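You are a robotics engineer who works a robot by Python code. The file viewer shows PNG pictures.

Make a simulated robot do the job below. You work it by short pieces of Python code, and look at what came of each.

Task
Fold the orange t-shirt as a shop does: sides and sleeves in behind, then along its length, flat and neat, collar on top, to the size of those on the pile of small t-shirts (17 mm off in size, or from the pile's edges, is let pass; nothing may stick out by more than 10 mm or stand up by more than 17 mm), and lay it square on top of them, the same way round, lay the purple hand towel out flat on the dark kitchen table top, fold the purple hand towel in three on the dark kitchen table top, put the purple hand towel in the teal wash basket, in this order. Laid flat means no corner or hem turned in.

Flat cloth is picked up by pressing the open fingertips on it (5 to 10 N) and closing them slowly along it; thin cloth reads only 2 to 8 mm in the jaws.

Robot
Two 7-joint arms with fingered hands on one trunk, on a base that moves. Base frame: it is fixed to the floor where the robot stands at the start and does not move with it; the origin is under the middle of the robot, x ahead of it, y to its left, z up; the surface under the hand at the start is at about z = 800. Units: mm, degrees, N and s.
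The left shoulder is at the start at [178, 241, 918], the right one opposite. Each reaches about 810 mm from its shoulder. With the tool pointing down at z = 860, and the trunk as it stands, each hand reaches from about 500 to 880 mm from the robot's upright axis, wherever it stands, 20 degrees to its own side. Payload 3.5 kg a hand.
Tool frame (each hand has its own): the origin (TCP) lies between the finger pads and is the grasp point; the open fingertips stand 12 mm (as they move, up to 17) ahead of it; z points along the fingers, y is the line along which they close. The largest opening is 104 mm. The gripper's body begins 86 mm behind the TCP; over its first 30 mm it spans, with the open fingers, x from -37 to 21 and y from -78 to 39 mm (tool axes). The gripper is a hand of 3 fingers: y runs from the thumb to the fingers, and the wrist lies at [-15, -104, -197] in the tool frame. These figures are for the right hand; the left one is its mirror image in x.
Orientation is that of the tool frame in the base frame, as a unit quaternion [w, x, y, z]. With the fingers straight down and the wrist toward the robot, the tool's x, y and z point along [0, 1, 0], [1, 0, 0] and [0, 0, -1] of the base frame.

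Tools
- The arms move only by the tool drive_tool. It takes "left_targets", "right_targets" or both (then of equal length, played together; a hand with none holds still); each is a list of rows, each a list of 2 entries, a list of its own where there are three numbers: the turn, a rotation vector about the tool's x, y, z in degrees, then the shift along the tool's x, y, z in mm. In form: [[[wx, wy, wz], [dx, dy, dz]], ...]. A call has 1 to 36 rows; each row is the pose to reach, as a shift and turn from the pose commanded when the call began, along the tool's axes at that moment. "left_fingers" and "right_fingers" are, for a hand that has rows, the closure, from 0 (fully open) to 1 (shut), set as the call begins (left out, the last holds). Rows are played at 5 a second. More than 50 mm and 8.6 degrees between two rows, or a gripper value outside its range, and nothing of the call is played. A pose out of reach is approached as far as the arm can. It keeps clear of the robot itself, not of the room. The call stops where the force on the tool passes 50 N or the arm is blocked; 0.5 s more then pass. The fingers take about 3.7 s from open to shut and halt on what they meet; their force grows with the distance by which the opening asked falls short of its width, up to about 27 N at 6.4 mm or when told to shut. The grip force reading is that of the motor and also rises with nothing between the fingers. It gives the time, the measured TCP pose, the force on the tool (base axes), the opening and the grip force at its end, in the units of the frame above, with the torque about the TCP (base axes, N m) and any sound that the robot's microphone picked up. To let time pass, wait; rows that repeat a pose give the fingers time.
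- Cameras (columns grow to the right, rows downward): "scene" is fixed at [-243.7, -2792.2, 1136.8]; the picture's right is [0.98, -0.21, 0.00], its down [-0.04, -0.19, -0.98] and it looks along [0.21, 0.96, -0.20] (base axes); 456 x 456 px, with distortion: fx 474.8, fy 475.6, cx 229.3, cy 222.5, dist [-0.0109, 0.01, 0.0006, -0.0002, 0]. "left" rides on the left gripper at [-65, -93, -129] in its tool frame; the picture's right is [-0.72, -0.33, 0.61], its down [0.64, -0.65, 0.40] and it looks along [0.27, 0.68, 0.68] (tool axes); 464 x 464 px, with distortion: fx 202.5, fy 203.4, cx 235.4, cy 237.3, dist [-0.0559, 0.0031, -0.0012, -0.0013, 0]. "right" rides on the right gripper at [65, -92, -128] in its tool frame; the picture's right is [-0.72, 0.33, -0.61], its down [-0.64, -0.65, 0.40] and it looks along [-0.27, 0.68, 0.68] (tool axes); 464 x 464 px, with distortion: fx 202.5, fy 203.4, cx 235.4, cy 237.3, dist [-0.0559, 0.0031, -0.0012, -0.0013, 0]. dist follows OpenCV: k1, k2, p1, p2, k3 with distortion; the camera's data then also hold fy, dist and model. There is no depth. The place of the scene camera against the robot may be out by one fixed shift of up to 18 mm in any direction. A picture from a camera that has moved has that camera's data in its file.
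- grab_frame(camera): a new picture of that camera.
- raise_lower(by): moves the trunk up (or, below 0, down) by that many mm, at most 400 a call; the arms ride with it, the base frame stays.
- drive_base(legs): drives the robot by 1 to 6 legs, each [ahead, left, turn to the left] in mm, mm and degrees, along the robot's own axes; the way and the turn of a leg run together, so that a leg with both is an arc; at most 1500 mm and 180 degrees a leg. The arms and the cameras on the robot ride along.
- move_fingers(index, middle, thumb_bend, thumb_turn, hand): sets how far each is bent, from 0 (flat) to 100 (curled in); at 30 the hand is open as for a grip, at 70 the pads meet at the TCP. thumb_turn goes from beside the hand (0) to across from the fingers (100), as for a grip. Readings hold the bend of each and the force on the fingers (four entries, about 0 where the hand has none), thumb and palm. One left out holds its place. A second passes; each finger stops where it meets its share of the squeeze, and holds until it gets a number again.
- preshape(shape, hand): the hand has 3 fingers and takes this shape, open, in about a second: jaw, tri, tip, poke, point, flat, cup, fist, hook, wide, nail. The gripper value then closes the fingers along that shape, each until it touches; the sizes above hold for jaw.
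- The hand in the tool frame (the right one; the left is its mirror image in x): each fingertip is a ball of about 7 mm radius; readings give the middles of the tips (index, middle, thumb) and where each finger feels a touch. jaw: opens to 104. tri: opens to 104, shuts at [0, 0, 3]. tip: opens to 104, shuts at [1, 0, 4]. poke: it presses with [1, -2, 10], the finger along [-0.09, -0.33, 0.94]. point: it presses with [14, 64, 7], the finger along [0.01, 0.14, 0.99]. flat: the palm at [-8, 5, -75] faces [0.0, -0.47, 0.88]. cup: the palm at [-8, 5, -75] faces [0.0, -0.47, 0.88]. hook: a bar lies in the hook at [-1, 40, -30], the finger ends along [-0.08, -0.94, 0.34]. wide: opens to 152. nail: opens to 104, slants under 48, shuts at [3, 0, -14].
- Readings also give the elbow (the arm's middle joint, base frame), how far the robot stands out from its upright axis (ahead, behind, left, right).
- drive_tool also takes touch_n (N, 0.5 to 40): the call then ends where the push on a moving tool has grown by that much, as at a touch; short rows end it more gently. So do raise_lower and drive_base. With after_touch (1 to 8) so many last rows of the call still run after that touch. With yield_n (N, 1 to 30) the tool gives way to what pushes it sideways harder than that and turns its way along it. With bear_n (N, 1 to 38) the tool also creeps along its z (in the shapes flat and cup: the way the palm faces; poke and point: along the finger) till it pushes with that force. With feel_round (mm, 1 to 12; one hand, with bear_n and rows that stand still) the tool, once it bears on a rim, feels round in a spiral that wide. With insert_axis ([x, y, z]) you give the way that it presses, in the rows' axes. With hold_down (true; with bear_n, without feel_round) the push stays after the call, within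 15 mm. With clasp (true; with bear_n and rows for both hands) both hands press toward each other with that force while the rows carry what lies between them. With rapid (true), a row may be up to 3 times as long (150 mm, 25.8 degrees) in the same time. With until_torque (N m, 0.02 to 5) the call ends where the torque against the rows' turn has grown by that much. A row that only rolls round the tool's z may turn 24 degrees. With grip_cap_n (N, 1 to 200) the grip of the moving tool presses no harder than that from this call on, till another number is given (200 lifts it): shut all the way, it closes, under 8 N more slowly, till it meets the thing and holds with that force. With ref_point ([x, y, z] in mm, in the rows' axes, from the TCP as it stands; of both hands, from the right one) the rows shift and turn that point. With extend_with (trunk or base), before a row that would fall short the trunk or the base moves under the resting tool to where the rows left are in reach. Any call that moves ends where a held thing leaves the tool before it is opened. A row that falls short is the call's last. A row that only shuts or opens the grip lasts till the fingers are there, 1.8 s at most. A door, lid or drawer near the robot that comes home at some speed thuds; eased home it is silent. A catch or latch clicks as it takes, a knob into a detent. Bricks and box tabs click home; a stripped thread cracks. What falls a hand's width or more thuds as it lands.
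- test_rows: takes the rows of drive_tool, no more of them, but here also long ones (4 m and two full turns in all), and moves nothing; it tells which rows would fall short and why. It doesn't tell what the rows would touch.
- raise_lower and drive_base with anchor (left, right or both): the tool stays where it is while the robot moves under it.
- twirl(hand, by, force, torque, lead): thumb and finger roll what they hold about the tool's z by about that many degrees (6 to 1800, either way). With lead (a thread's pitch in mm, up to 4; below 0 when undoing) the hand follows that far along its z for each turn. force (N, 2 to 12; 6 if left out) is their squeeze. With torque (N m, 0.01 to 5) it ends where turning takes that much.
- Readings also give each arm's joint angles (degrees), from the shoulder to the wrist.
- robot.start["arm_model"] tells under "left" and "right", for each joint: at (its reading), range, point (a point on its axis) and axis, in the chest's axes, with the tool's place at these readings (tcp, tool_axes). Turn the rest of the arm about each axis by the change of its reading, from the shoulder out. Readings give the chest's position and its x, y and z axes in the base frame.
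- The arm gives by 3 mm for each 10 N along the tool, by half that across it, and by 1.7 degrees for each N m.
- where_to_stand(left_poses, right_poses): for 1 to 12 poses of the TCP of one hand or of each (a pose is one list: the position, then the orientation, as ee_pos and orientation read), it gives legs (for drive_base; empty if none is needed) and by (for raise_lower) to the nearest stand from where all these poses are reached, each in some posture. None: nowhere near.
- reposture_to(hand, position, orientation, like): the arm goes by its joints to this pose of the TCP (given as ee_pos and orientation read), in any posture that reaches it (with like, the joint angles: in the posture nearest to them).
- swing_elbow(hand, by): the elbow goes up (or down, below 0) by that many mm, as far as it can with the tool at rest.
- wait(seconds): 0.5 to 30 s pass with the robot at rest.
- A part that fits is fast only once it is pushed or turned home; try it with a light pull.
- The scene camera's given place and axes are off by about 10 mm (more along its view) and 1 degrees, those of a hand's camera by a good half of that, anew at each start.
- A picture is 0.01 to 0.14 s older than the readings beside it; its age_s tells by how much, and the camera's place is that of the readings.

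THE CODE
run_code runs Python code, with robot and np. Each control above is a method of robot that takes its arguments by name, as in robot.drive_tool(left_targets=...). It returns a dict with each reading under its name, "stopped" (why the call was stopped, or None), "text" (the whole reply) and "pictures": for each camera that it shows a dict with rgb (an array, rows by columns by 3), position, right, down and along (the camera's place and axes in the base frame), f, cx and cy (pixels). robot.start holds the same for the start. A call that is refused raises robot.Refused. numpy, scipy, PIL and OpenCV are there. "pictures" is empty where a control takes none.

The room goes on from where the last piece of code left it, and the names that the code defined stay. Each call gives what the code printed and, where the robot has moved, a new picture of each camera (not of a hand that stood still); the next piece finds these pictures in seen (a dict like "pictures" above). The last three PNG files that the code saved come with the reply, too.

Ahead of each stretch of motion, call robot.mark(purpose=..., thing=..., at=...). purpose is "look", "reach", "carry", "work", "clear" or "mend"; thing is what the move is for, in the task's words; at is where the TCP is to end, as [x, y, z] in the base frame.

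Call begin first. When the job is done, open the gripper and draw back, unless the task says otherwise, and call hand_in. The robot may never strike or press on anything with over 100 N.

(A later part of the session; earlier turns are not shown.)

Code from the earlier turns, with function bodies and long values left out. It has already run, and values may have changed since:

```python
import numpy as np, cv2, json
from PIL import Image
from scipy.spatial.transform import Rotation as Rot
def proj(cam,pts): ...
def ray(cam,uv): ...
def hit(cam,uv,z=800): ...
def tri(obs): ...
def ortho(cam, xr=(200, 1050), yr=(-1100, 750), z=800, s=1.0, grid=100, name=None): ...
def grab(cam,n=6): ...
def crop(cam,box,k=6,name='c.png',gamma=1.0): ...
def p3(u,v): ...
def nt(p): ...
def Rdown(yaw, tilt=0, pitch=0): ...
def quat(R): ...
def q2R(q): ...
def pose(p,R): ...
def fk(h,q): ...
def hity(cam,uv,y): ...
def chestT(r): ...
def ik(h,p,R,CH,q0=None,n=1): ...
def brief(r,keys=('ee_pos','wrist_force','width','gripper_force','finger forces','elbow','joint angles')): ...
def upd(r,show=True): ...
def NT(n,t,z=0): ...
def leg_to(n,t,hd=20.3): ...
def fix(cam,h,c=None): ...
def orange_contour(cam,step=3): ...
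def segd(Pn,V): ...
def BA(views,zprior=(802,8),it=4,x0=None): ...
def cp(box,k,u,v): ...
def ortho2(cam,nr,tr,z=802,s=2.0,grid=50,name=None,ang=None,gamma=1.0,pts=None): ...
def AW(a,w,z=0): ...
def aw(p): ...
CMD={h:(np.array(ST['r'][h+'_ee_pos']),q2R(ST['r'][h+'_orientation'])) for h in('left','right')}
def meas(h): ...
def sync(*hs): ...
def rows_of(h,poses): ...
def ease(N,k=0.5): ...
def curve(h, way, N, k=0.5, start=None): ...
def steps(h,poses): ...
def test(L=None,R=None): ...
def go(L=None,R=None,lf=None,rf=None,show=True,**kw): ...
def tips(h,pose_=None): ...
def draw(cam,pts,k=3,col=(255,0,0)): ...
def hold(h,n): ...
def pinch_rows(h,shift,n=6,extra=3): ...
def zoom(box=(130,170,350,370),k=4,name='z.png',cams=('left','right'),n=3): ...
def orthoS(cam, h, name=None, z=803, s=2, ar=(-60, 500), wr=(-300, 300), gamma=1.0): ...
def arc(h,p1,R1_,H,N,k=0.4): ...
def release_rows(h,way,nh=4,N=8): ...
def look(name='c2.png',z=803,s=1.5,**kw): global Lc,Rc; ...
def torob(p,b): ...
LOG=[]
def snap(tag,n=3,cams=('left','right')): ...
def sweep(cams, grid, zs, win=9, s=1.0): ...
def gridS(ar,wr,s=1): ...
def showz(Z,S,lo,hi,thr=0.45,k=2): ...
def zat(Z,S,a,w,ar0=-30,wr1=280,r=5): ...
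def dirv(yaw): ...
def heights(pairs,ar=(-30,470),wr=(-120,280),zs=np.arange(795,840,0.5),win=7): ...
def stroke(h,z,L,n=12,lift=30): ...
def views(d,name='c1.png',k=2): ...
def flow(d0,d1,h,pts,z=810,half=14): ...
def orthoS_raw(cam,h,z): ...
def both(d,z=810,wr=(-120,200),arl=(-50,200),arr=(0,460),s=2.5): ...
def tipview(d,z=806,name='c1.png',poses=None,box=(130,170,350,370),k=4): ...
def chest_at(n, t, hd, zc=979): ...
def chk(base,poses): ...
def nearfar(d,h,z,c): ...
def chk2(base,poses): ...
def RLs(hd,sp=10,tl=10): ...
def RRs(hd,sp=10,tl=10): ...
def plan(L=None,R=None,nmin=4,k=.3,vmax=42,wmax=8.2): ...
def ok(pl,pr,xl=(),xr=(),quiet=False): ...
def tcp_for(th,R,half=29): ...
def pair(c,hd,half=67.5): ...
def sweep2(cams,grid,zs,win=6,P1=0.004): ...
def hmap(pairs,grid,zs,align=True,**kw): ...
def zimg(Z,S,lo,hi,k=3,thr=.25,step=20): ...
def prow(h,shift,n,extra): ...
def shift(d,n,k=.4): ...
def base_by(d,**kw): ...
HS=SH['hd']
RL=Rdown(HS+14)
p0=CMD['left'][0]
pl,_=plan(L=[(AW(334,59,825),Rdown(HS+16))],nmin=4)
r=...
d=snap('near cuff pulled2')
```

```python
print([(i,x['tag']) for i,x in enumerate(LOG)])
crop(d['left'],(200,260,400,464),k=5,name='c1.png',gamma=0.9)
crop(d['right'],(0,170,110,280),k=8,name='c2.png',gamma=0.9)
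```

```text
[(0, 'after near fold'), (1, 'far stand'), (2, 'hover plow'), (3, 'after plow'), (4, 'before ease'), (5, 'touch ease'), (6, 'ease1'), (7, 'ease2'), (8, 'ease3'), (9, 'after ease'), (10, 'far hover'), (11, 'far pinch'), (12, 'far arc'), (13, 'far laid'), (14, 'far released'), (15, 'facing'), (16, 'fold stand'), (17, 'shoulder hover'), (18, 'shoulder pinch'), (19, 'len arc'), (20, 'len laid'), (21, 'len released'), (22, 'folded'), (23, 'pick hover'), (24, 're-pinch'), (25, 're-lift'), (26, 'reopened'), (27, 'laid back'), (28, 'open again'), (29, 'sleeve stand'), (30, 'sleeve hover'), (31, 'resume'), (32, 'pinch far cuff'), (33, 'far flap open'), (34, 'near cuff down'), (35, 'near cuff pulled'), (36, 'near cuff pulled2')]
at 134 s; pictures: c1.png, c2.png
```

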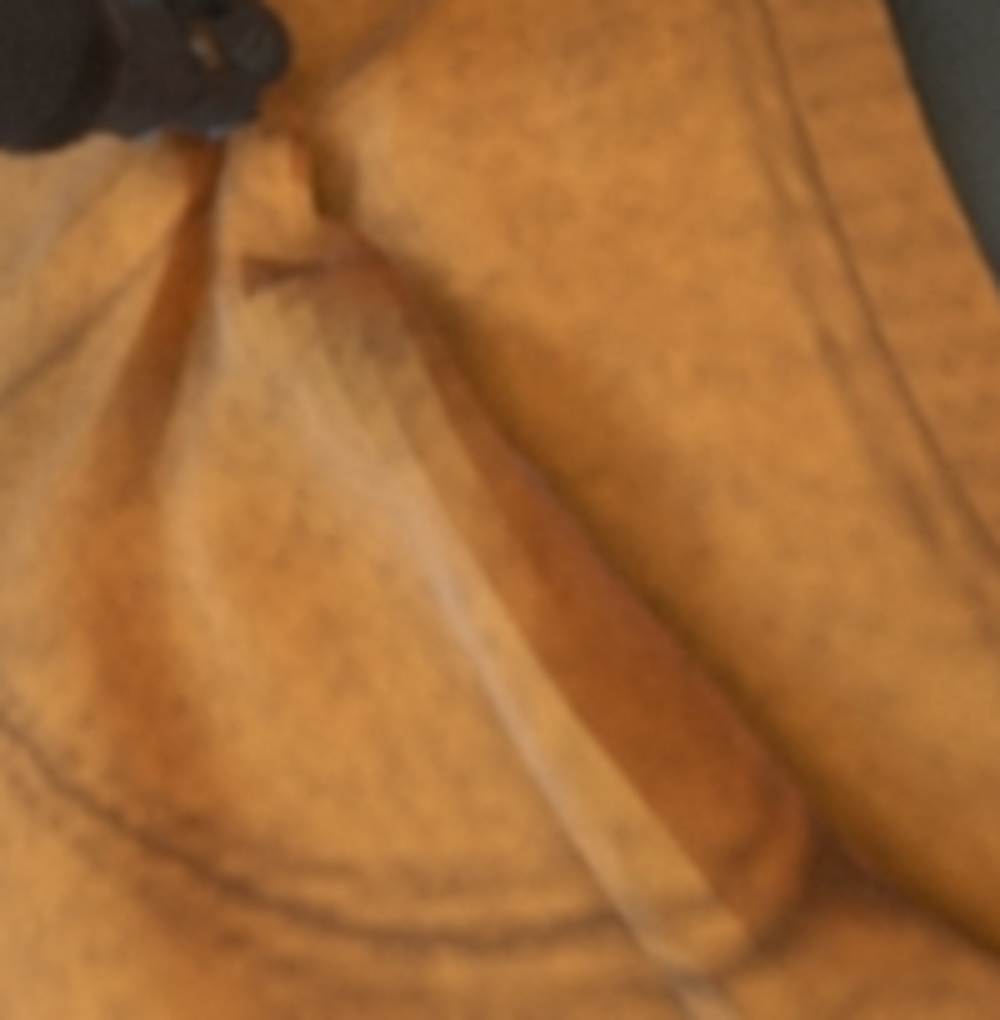

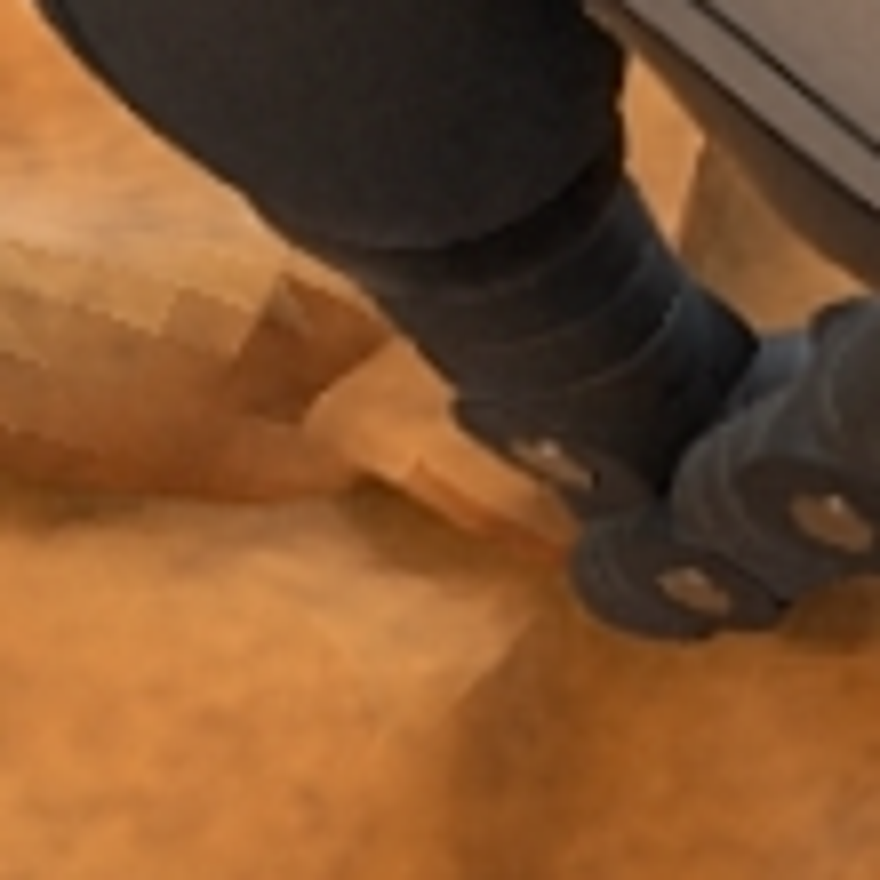

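```python
ims=[]
for i,h in((3,'right'),(9,'right'),(10,'right'),(10,'left'),(29,'right'),(29,'left')):
    if h in LOG[i]:
        im=orthoS(LOG[i][h],h,s=2,z=806,ar=(150,480),wr=(-150,150)); cv2.putText(im,f"{i}{h}",(250,590),0,.8,(255,255,255),2); ims.append(im)
Image.fromarray(np.vstack([np.hstack(ims[:3]),np.hstack(ims[3:6])])).save('c1.png')
```

```text
at 134 s; pictures: c1.png
```

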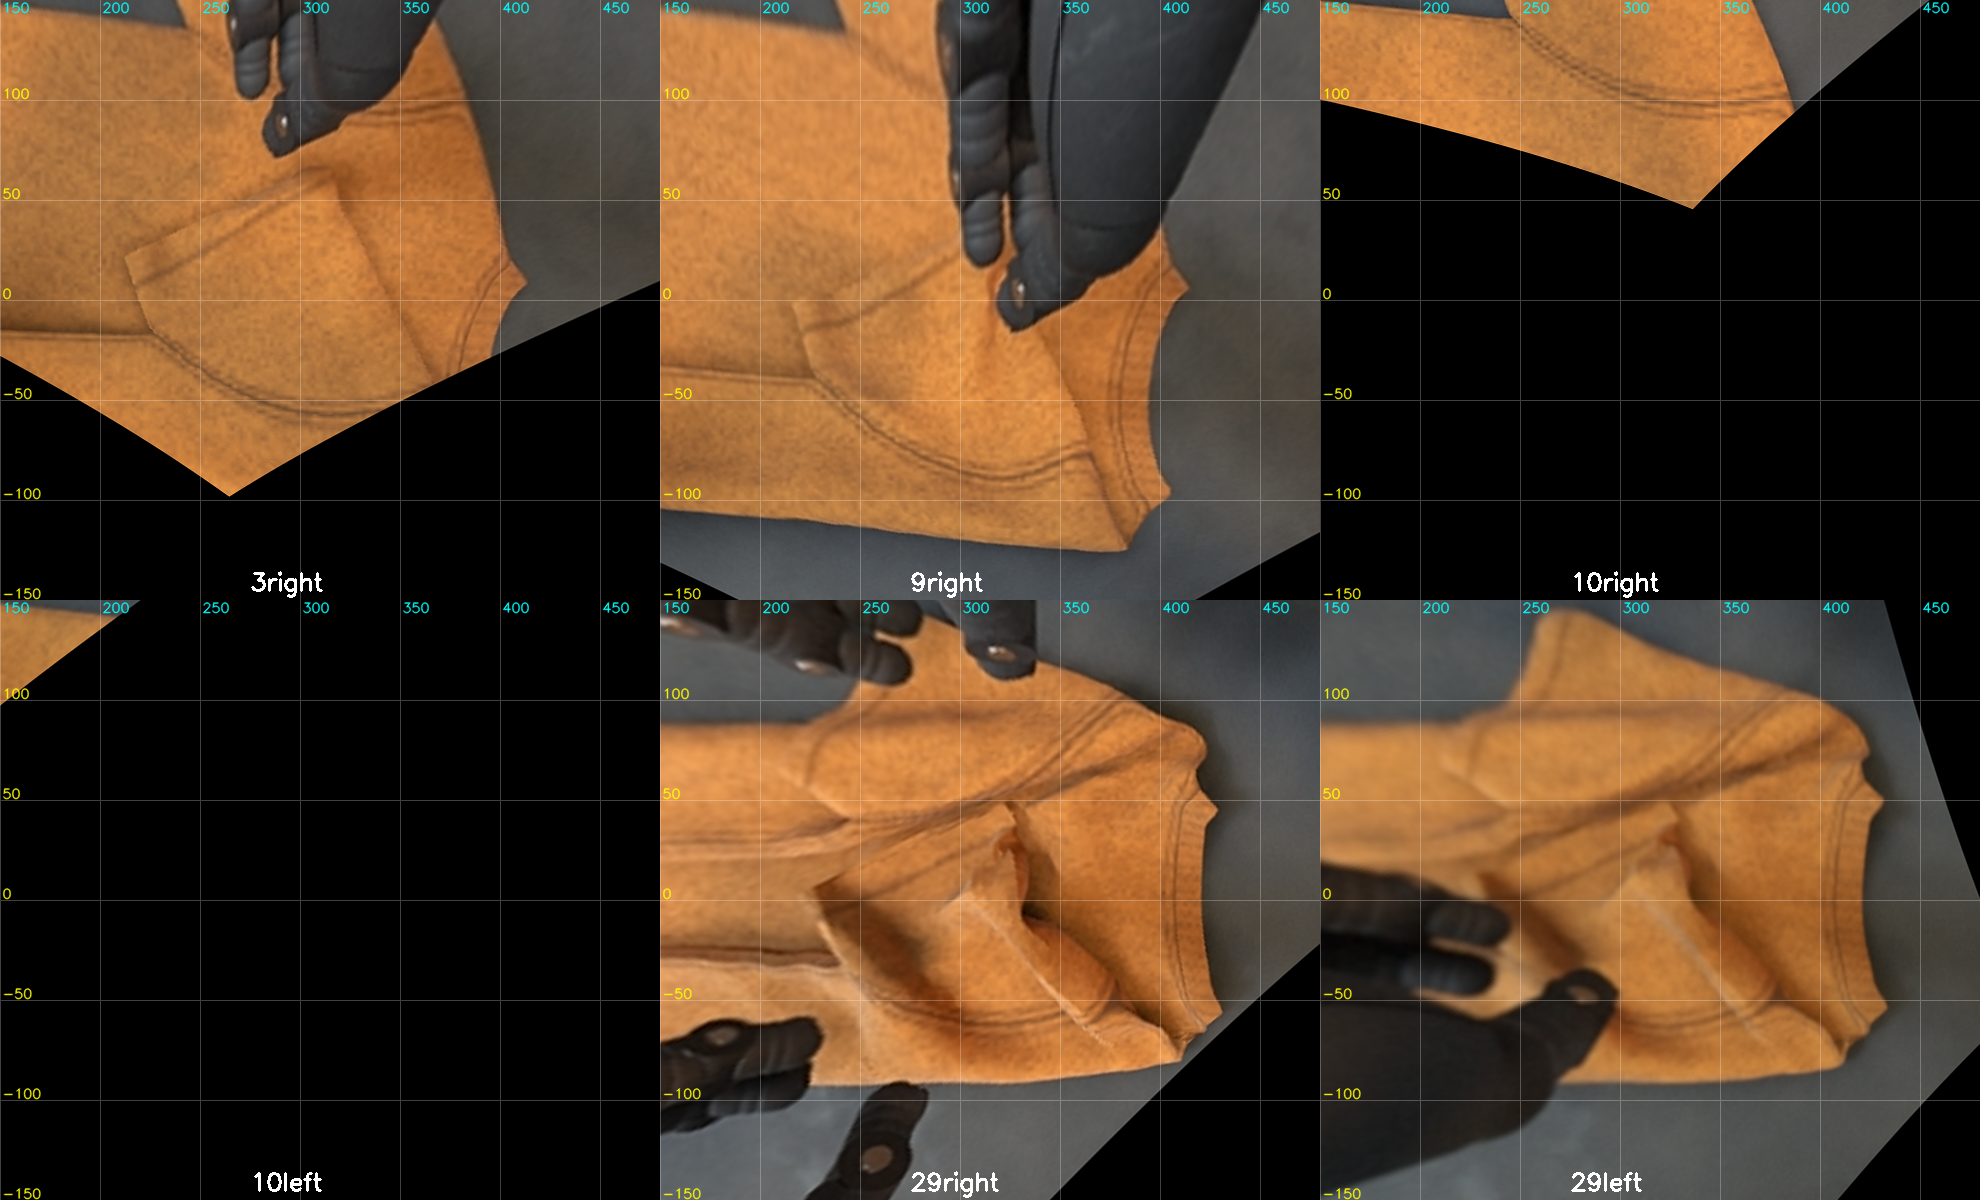

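```python
RL=CMD['left'][1]
def tryposes(h,lst):
    for nm,p,R in lst:
        p0,R0=CMD[h]; row=[[[float(v) for v in np.degrees(Rot.from_matrix(R0.T@R).as_rotvec())],[float(v) for v in R0.T@(np.array(p)-p0)]]]
        t=robot.test_rows(**{h+'_targets':row})['text']
        print(nm,'OK' if 'fall short' not in t else [l for l in t.split('\n') if 'short' in l][0][:260])
tryposes('left',[('a',AW(335,-15,865),Rdown(HS+30)),('b',AW(335,-15,821),Rdown(HS+30)),('c',AW(375,10,821),Rdown(HS+30)),('d',AW(375,10,821),Rdown(HS+10)),('e',AW(395,-20,821),Rdown(HS-55)),('f',AW(375,10,821),Rdown(HS+20))])
robot.mark(purpose='clear',thing='near sleeve of the orange t-shirt',at=AW(325,-10,870).tolist())
rows=[(AW(334,59,823),RL),(AW(333.5,61,822),RL),(AW(333,63,822),RL),(AW(332,66,823),RL),(AW(331,68,829),RL)]
go(L=rows,lf=0.78,show=False)
pl,_=plan(L=[(AW(331,64,848),RL),(AW(325,-10,872),Rdown(HS+22))],nmin=6)
go(L=pl[:3],show=False); d1=snap('near released a',n=2)
go(L=pl[3:]); d=snap('near released'); views(d)
both(d,z=808,wr=(-140,200),arl=(100,460),arr=(100,460),s=2.5)
```

```text
a OK
b OK
c OK
d OK
e OK
f OK
stopped: None t 137.8 base [219.3, -314.5, 43.0] chest [316.2, -223.9, 980.0]
  left ee_pos [726.2, -25.2, 872.3] | wrist_force [0.3, 0.0, -0.9] | width 23.2 | gripper_force 0.0 | finger forces [0.0, 0.1, 0.1, 0.0, 0.0, 0.0] | elbow [423.0, 104.0, 1048.0] | joint angles [126.6, -8.8, -87.3, 80.2, 67.3, -89.2, 85.1]
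  right ee_pos [896.2, 32.3, 861.7] | wrist_force [0.7, 0.8, -0.8] | width 0.0 | gripper_force 27.2 | finger forces [0.1, 0.1, 0.0, 0.0, 0.0, 0.0] | elbow [784.0, -308.0, 1011.0] | joint angles [120.0, 33.2, -87.3, 55.1, 111.7, -68.1, -34.7]
at 138 s; pictures: scene, left, c1.png, c2.png
```

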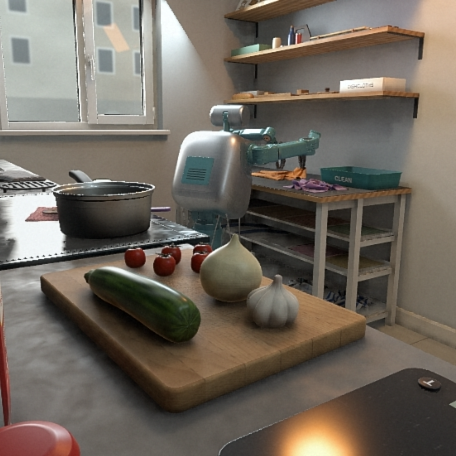

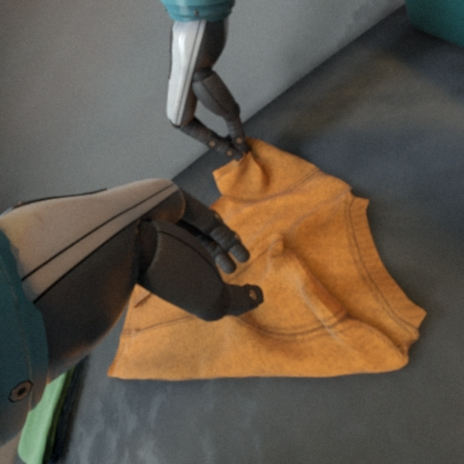

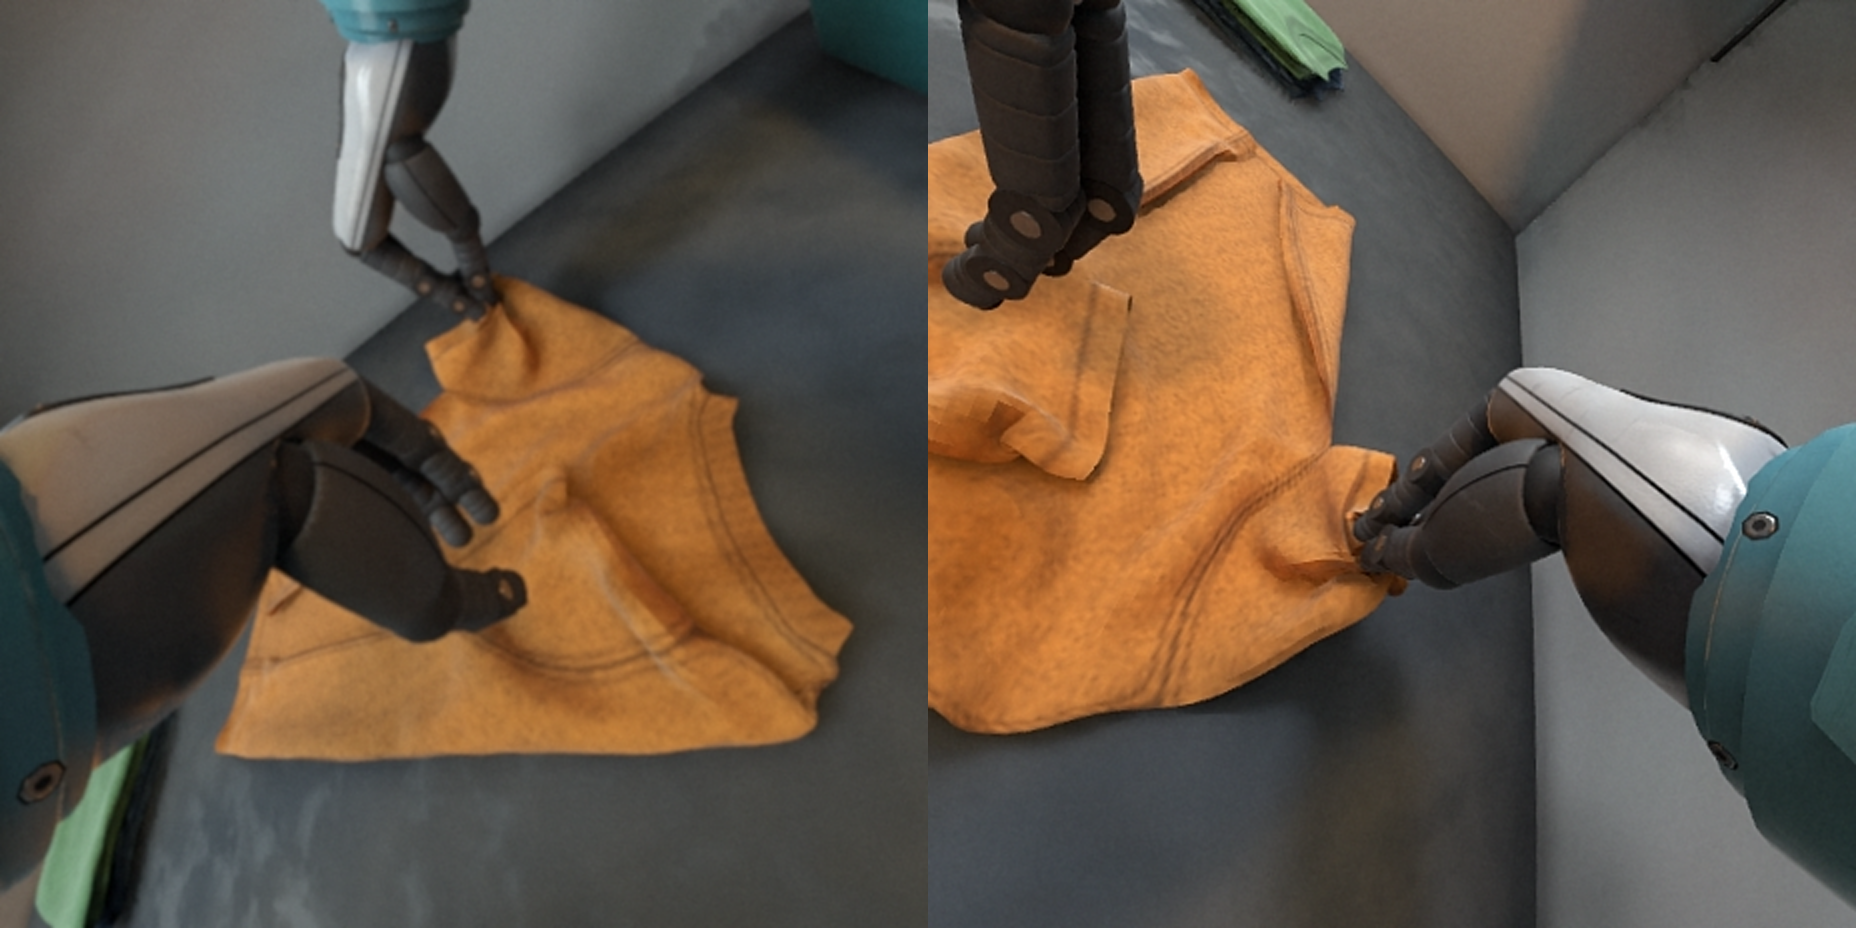

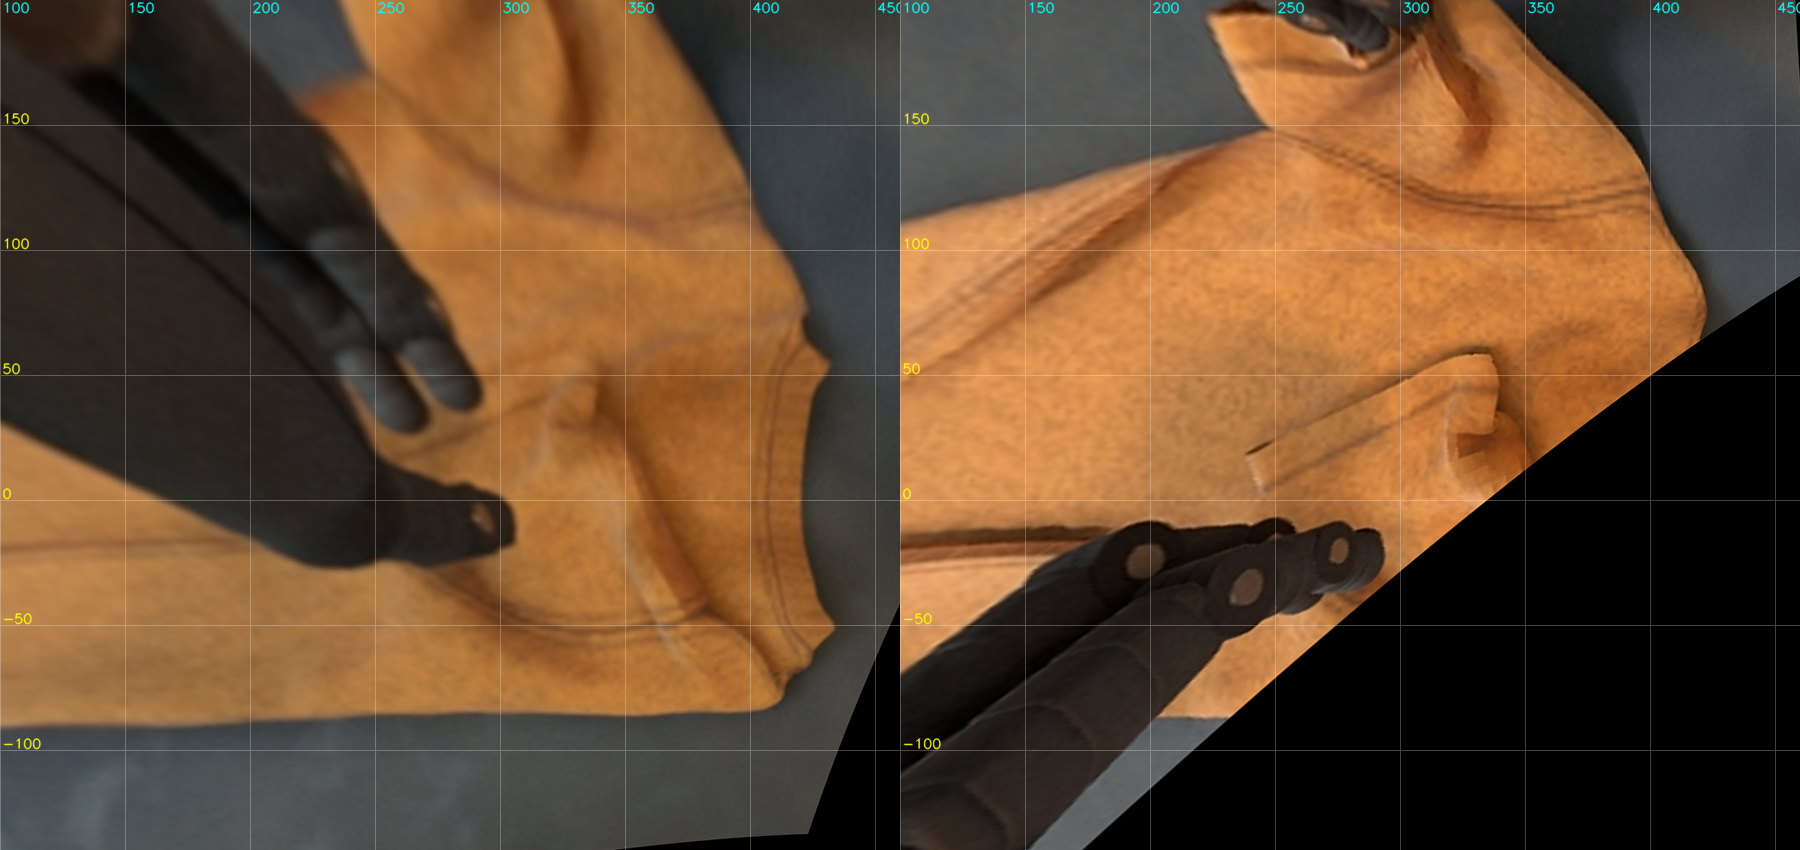

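```python
G=gridS((200,450),(-110,130))
Z,S=hmap([(d,'left'),(d1,'left'),(d,'right')],G,np.arange(796,845,1.0))
im=zimg(Z,S,796,840,k=4,step=12)
o=orthoS(d['left'],'left',s=4,z=812,ar=(200,450),wr=(-110,130))
Image.fromarray(np.hstack([im,o])).save('c1.png')
crop(d['right'],(0,130,130,260),k=7,name='c2.png',gamma=0.9)
```

```text
shift 0; shift 0;
at 138 s; pictures: c1.png, c2.png
```

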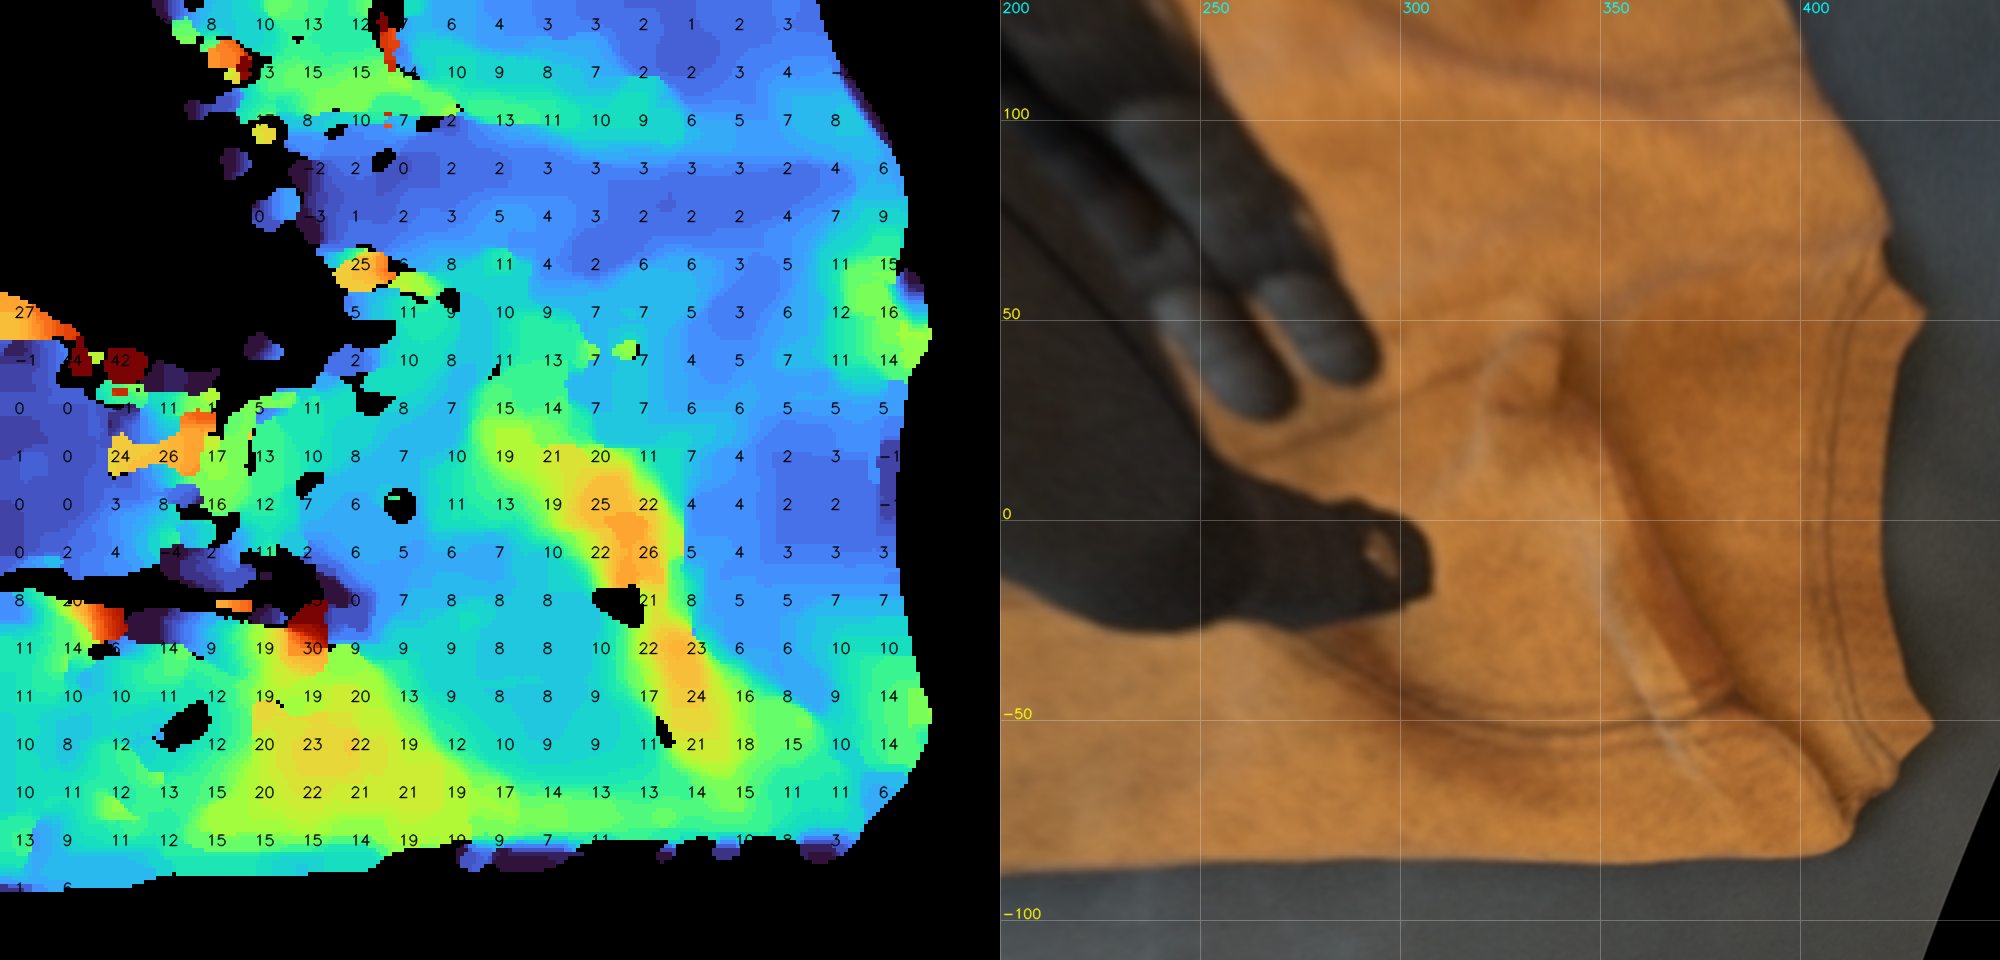

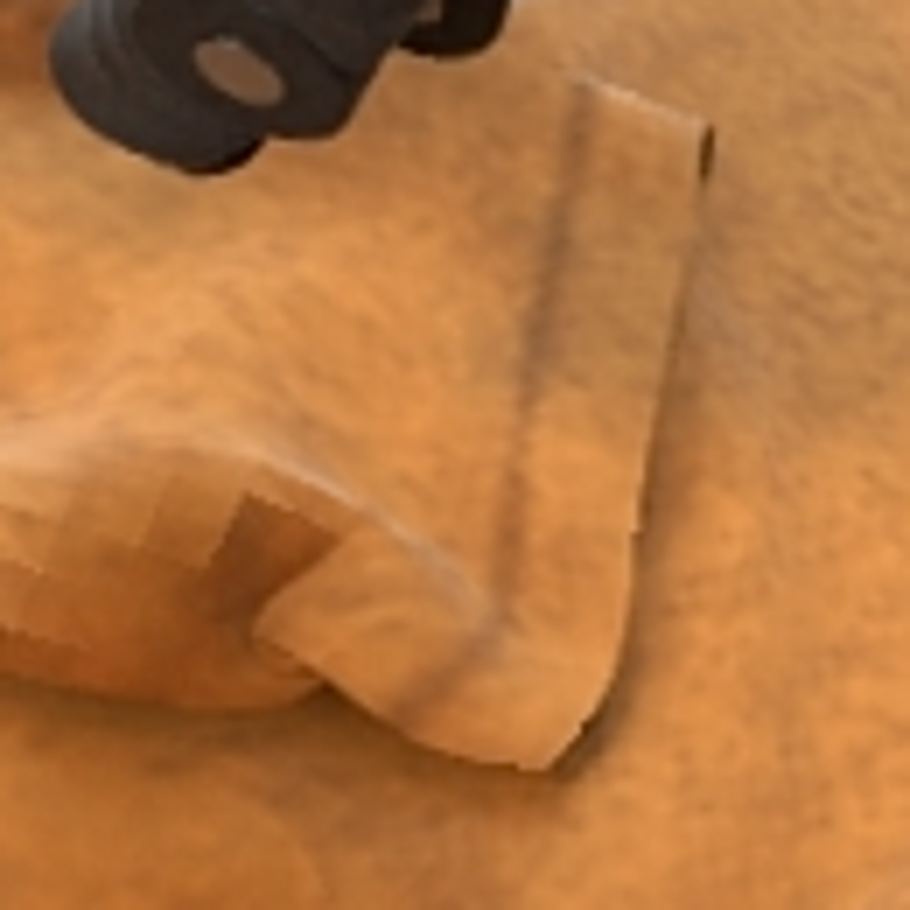

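```python
robot.mark(purpose='mend',thing='near sleeve of the orange t-shirt',at=AW(318,43,817.5).tolist())
RL=Rdown(HS+14)
pl,_=plan(L=[(AW(319,36,850),RL),(AW(317.5,43,832),RL),(AW(317.5,43.5,817.2),RL)],nmin=7)
if ok(pl,None,quiet=True):
    r=go(L=pl,lf=0.85); print(aw(meas('left')[0]),aw(tips('left')))
d=snap('near cuff down2'); 
crop(d['right'],(0,130,130,260),k=7,name='c2.png')
```

```text
stopped: None t 139.6 base [219.3, -314.5, 43.0] chest [316.4, -223.7, 979.2]
  left ee_pos [775.1, -2.7, 817.1] | wrist_force [-0.3, -0.1, 0.4] | width 15.2 | gripper_force 0.0 | finger forces [0.0, 0.0, 0.0, 0.0, 0.0, 0.0] | elbow [435.0, 97.0, 1010.0] | joint angles [119.8, -11.4, -91.6, 67.7, 63.7, -76.1, 71.7]
  right ee_pos [896.1, 32.3, 861.9] | wrist_force [0.7, 0.5, -0.8] | width 0.0 | gripper_force 27.5 | finger forces [0.0, 0.1, 0.0, 0.1, 0.1, 0.1] | elbow [785.0, -308.0, 1011.0] | joint angles [120.1, 33.3, -87.3, 55.3, 111.7, -68.2, -34.6]
[318.6  42.9 817.1] [[320.7  58.9 813.5]
 [304.6  55.5 813. ]
 [322.6  28.4 814.2]]
at 140 s; pictures: scene, left, c2.png
```

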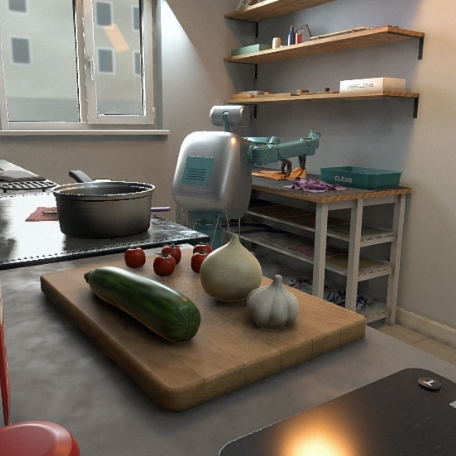

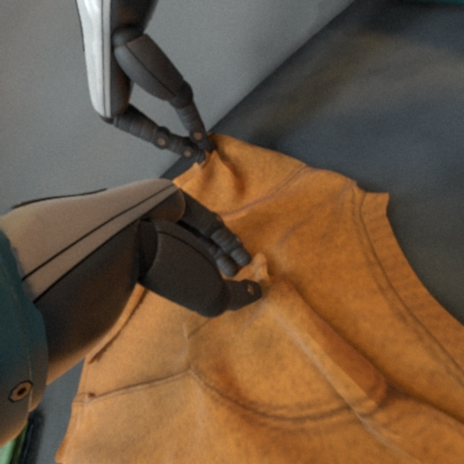

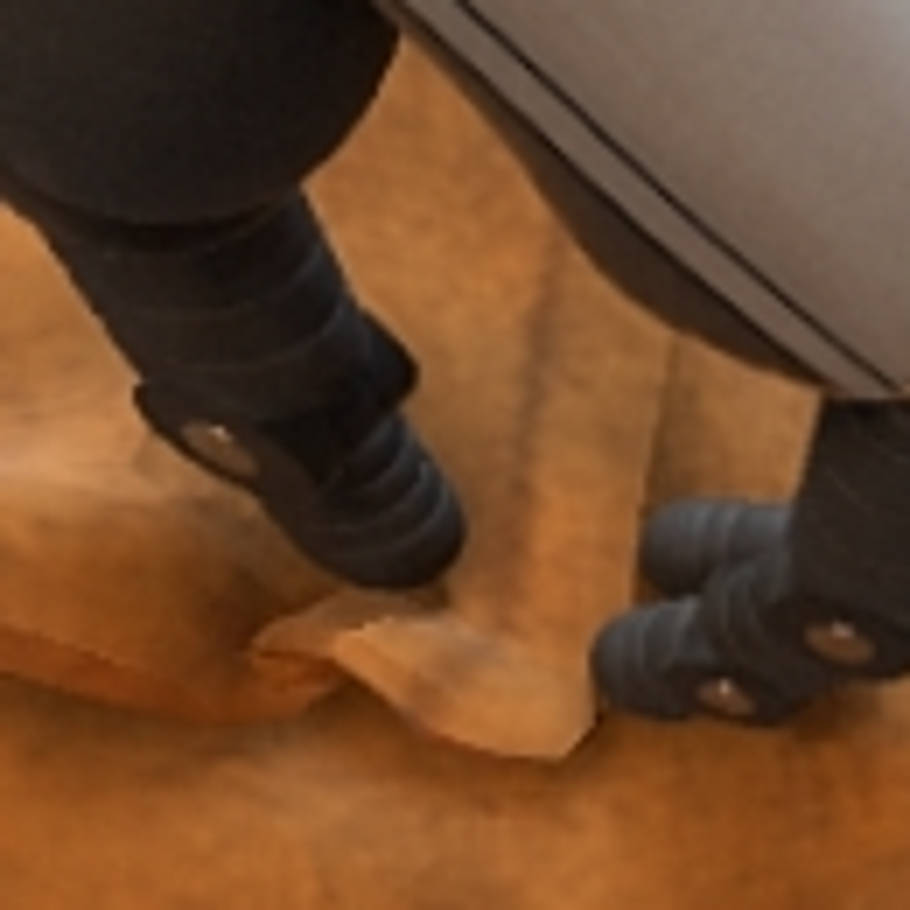

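```python
r=go(L=prow('left',-5,3,2),lf=1,show=False); print(r['left_width'],r['left_gripper_force'])
robot.mark(purpose='mend',thing='near sleeve of the orange t-shirt',at=AW(324,-12,920).tolist())
way=[(AW(319+5*f,-84+(123+3*f)*np.cos(np.radians(55*f)),817+(123+3*f)*np.sin(np.radians(55*f))),RL) for f in(.25,.5,.75,1)]
pl,_=plan(L=way,nmin=8)
if ok(pl,None,quiet=True): go(L=pl)
d=snap('near raised'); views(d)
```

```text
0.0 27.1
stopped: None t 143.1 base [219.3, -314.5, 43.0] chest [315.9, -224.0, 980.3]
  left ee_pos [723.9, -24.1, 920.9] | wrist_force [0.1, -0.1, -0.8] | width 0.0 | gripper_force 26.5 | finger forces [0.0, 0.0, 0.0, 0.0, 0.0, 0.0] | elbow [408.0, 106.0, 1084.0] | joint angles [133.6, -6.6, -86.5, 78.6, 75.5, -84.9, 75.0]
  right ee_pos [896.0, 32.4, 861.8] | wrist_force [0.2, 0.4, -0.8] | width 0.0 | gripper_force 27.0 | finger forces [0.0, 0.1, 0.0, 0.0, 0.1, 0.1] | elbow [784.0, -307.0, 1012.0] | joint angles [119.9, 33.2, -87.4, 55.1, 111.7, -68.1, -34.7]
at 143 s; pictures: scene, left, c1.png
```

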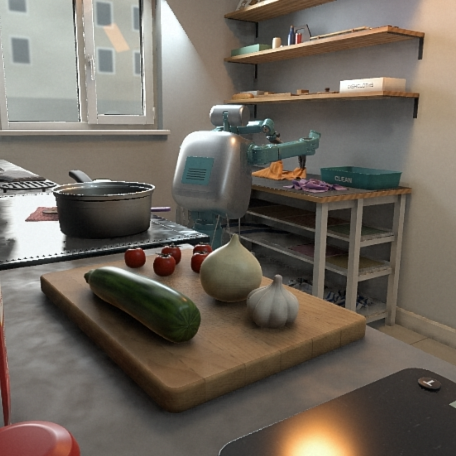

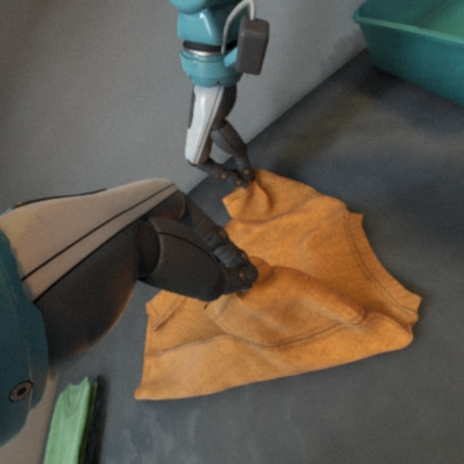

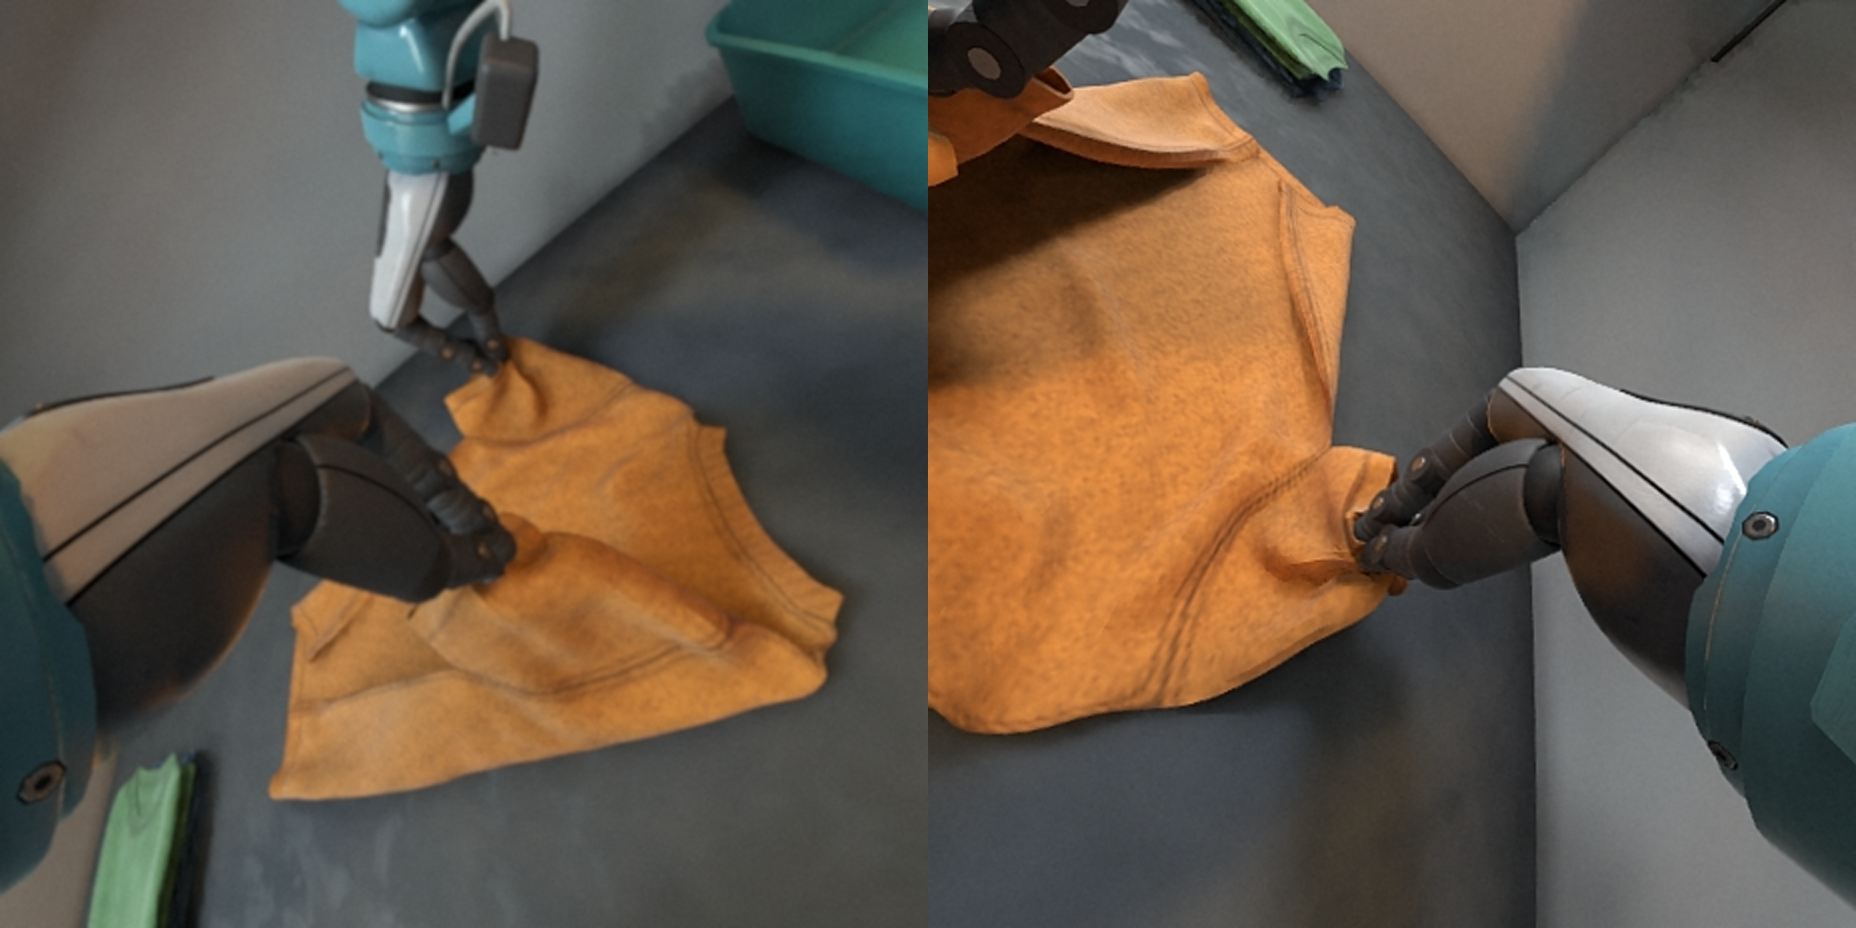

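```python
c=grab('left',8); crop(c,(190,230,440,380),k=7,name='c1.png',gamma=0.9)
c2=grab('right',6); crop(c2,(0,20,180,200),k=5,name='c2.png',gamma=0.6)
sc=grab('scene',8); crop(sc,(240,130,330,195),k=12,name='c3.png')
```

```text
at 143 s; pictures: c1.png, c2.png, c3.png
```

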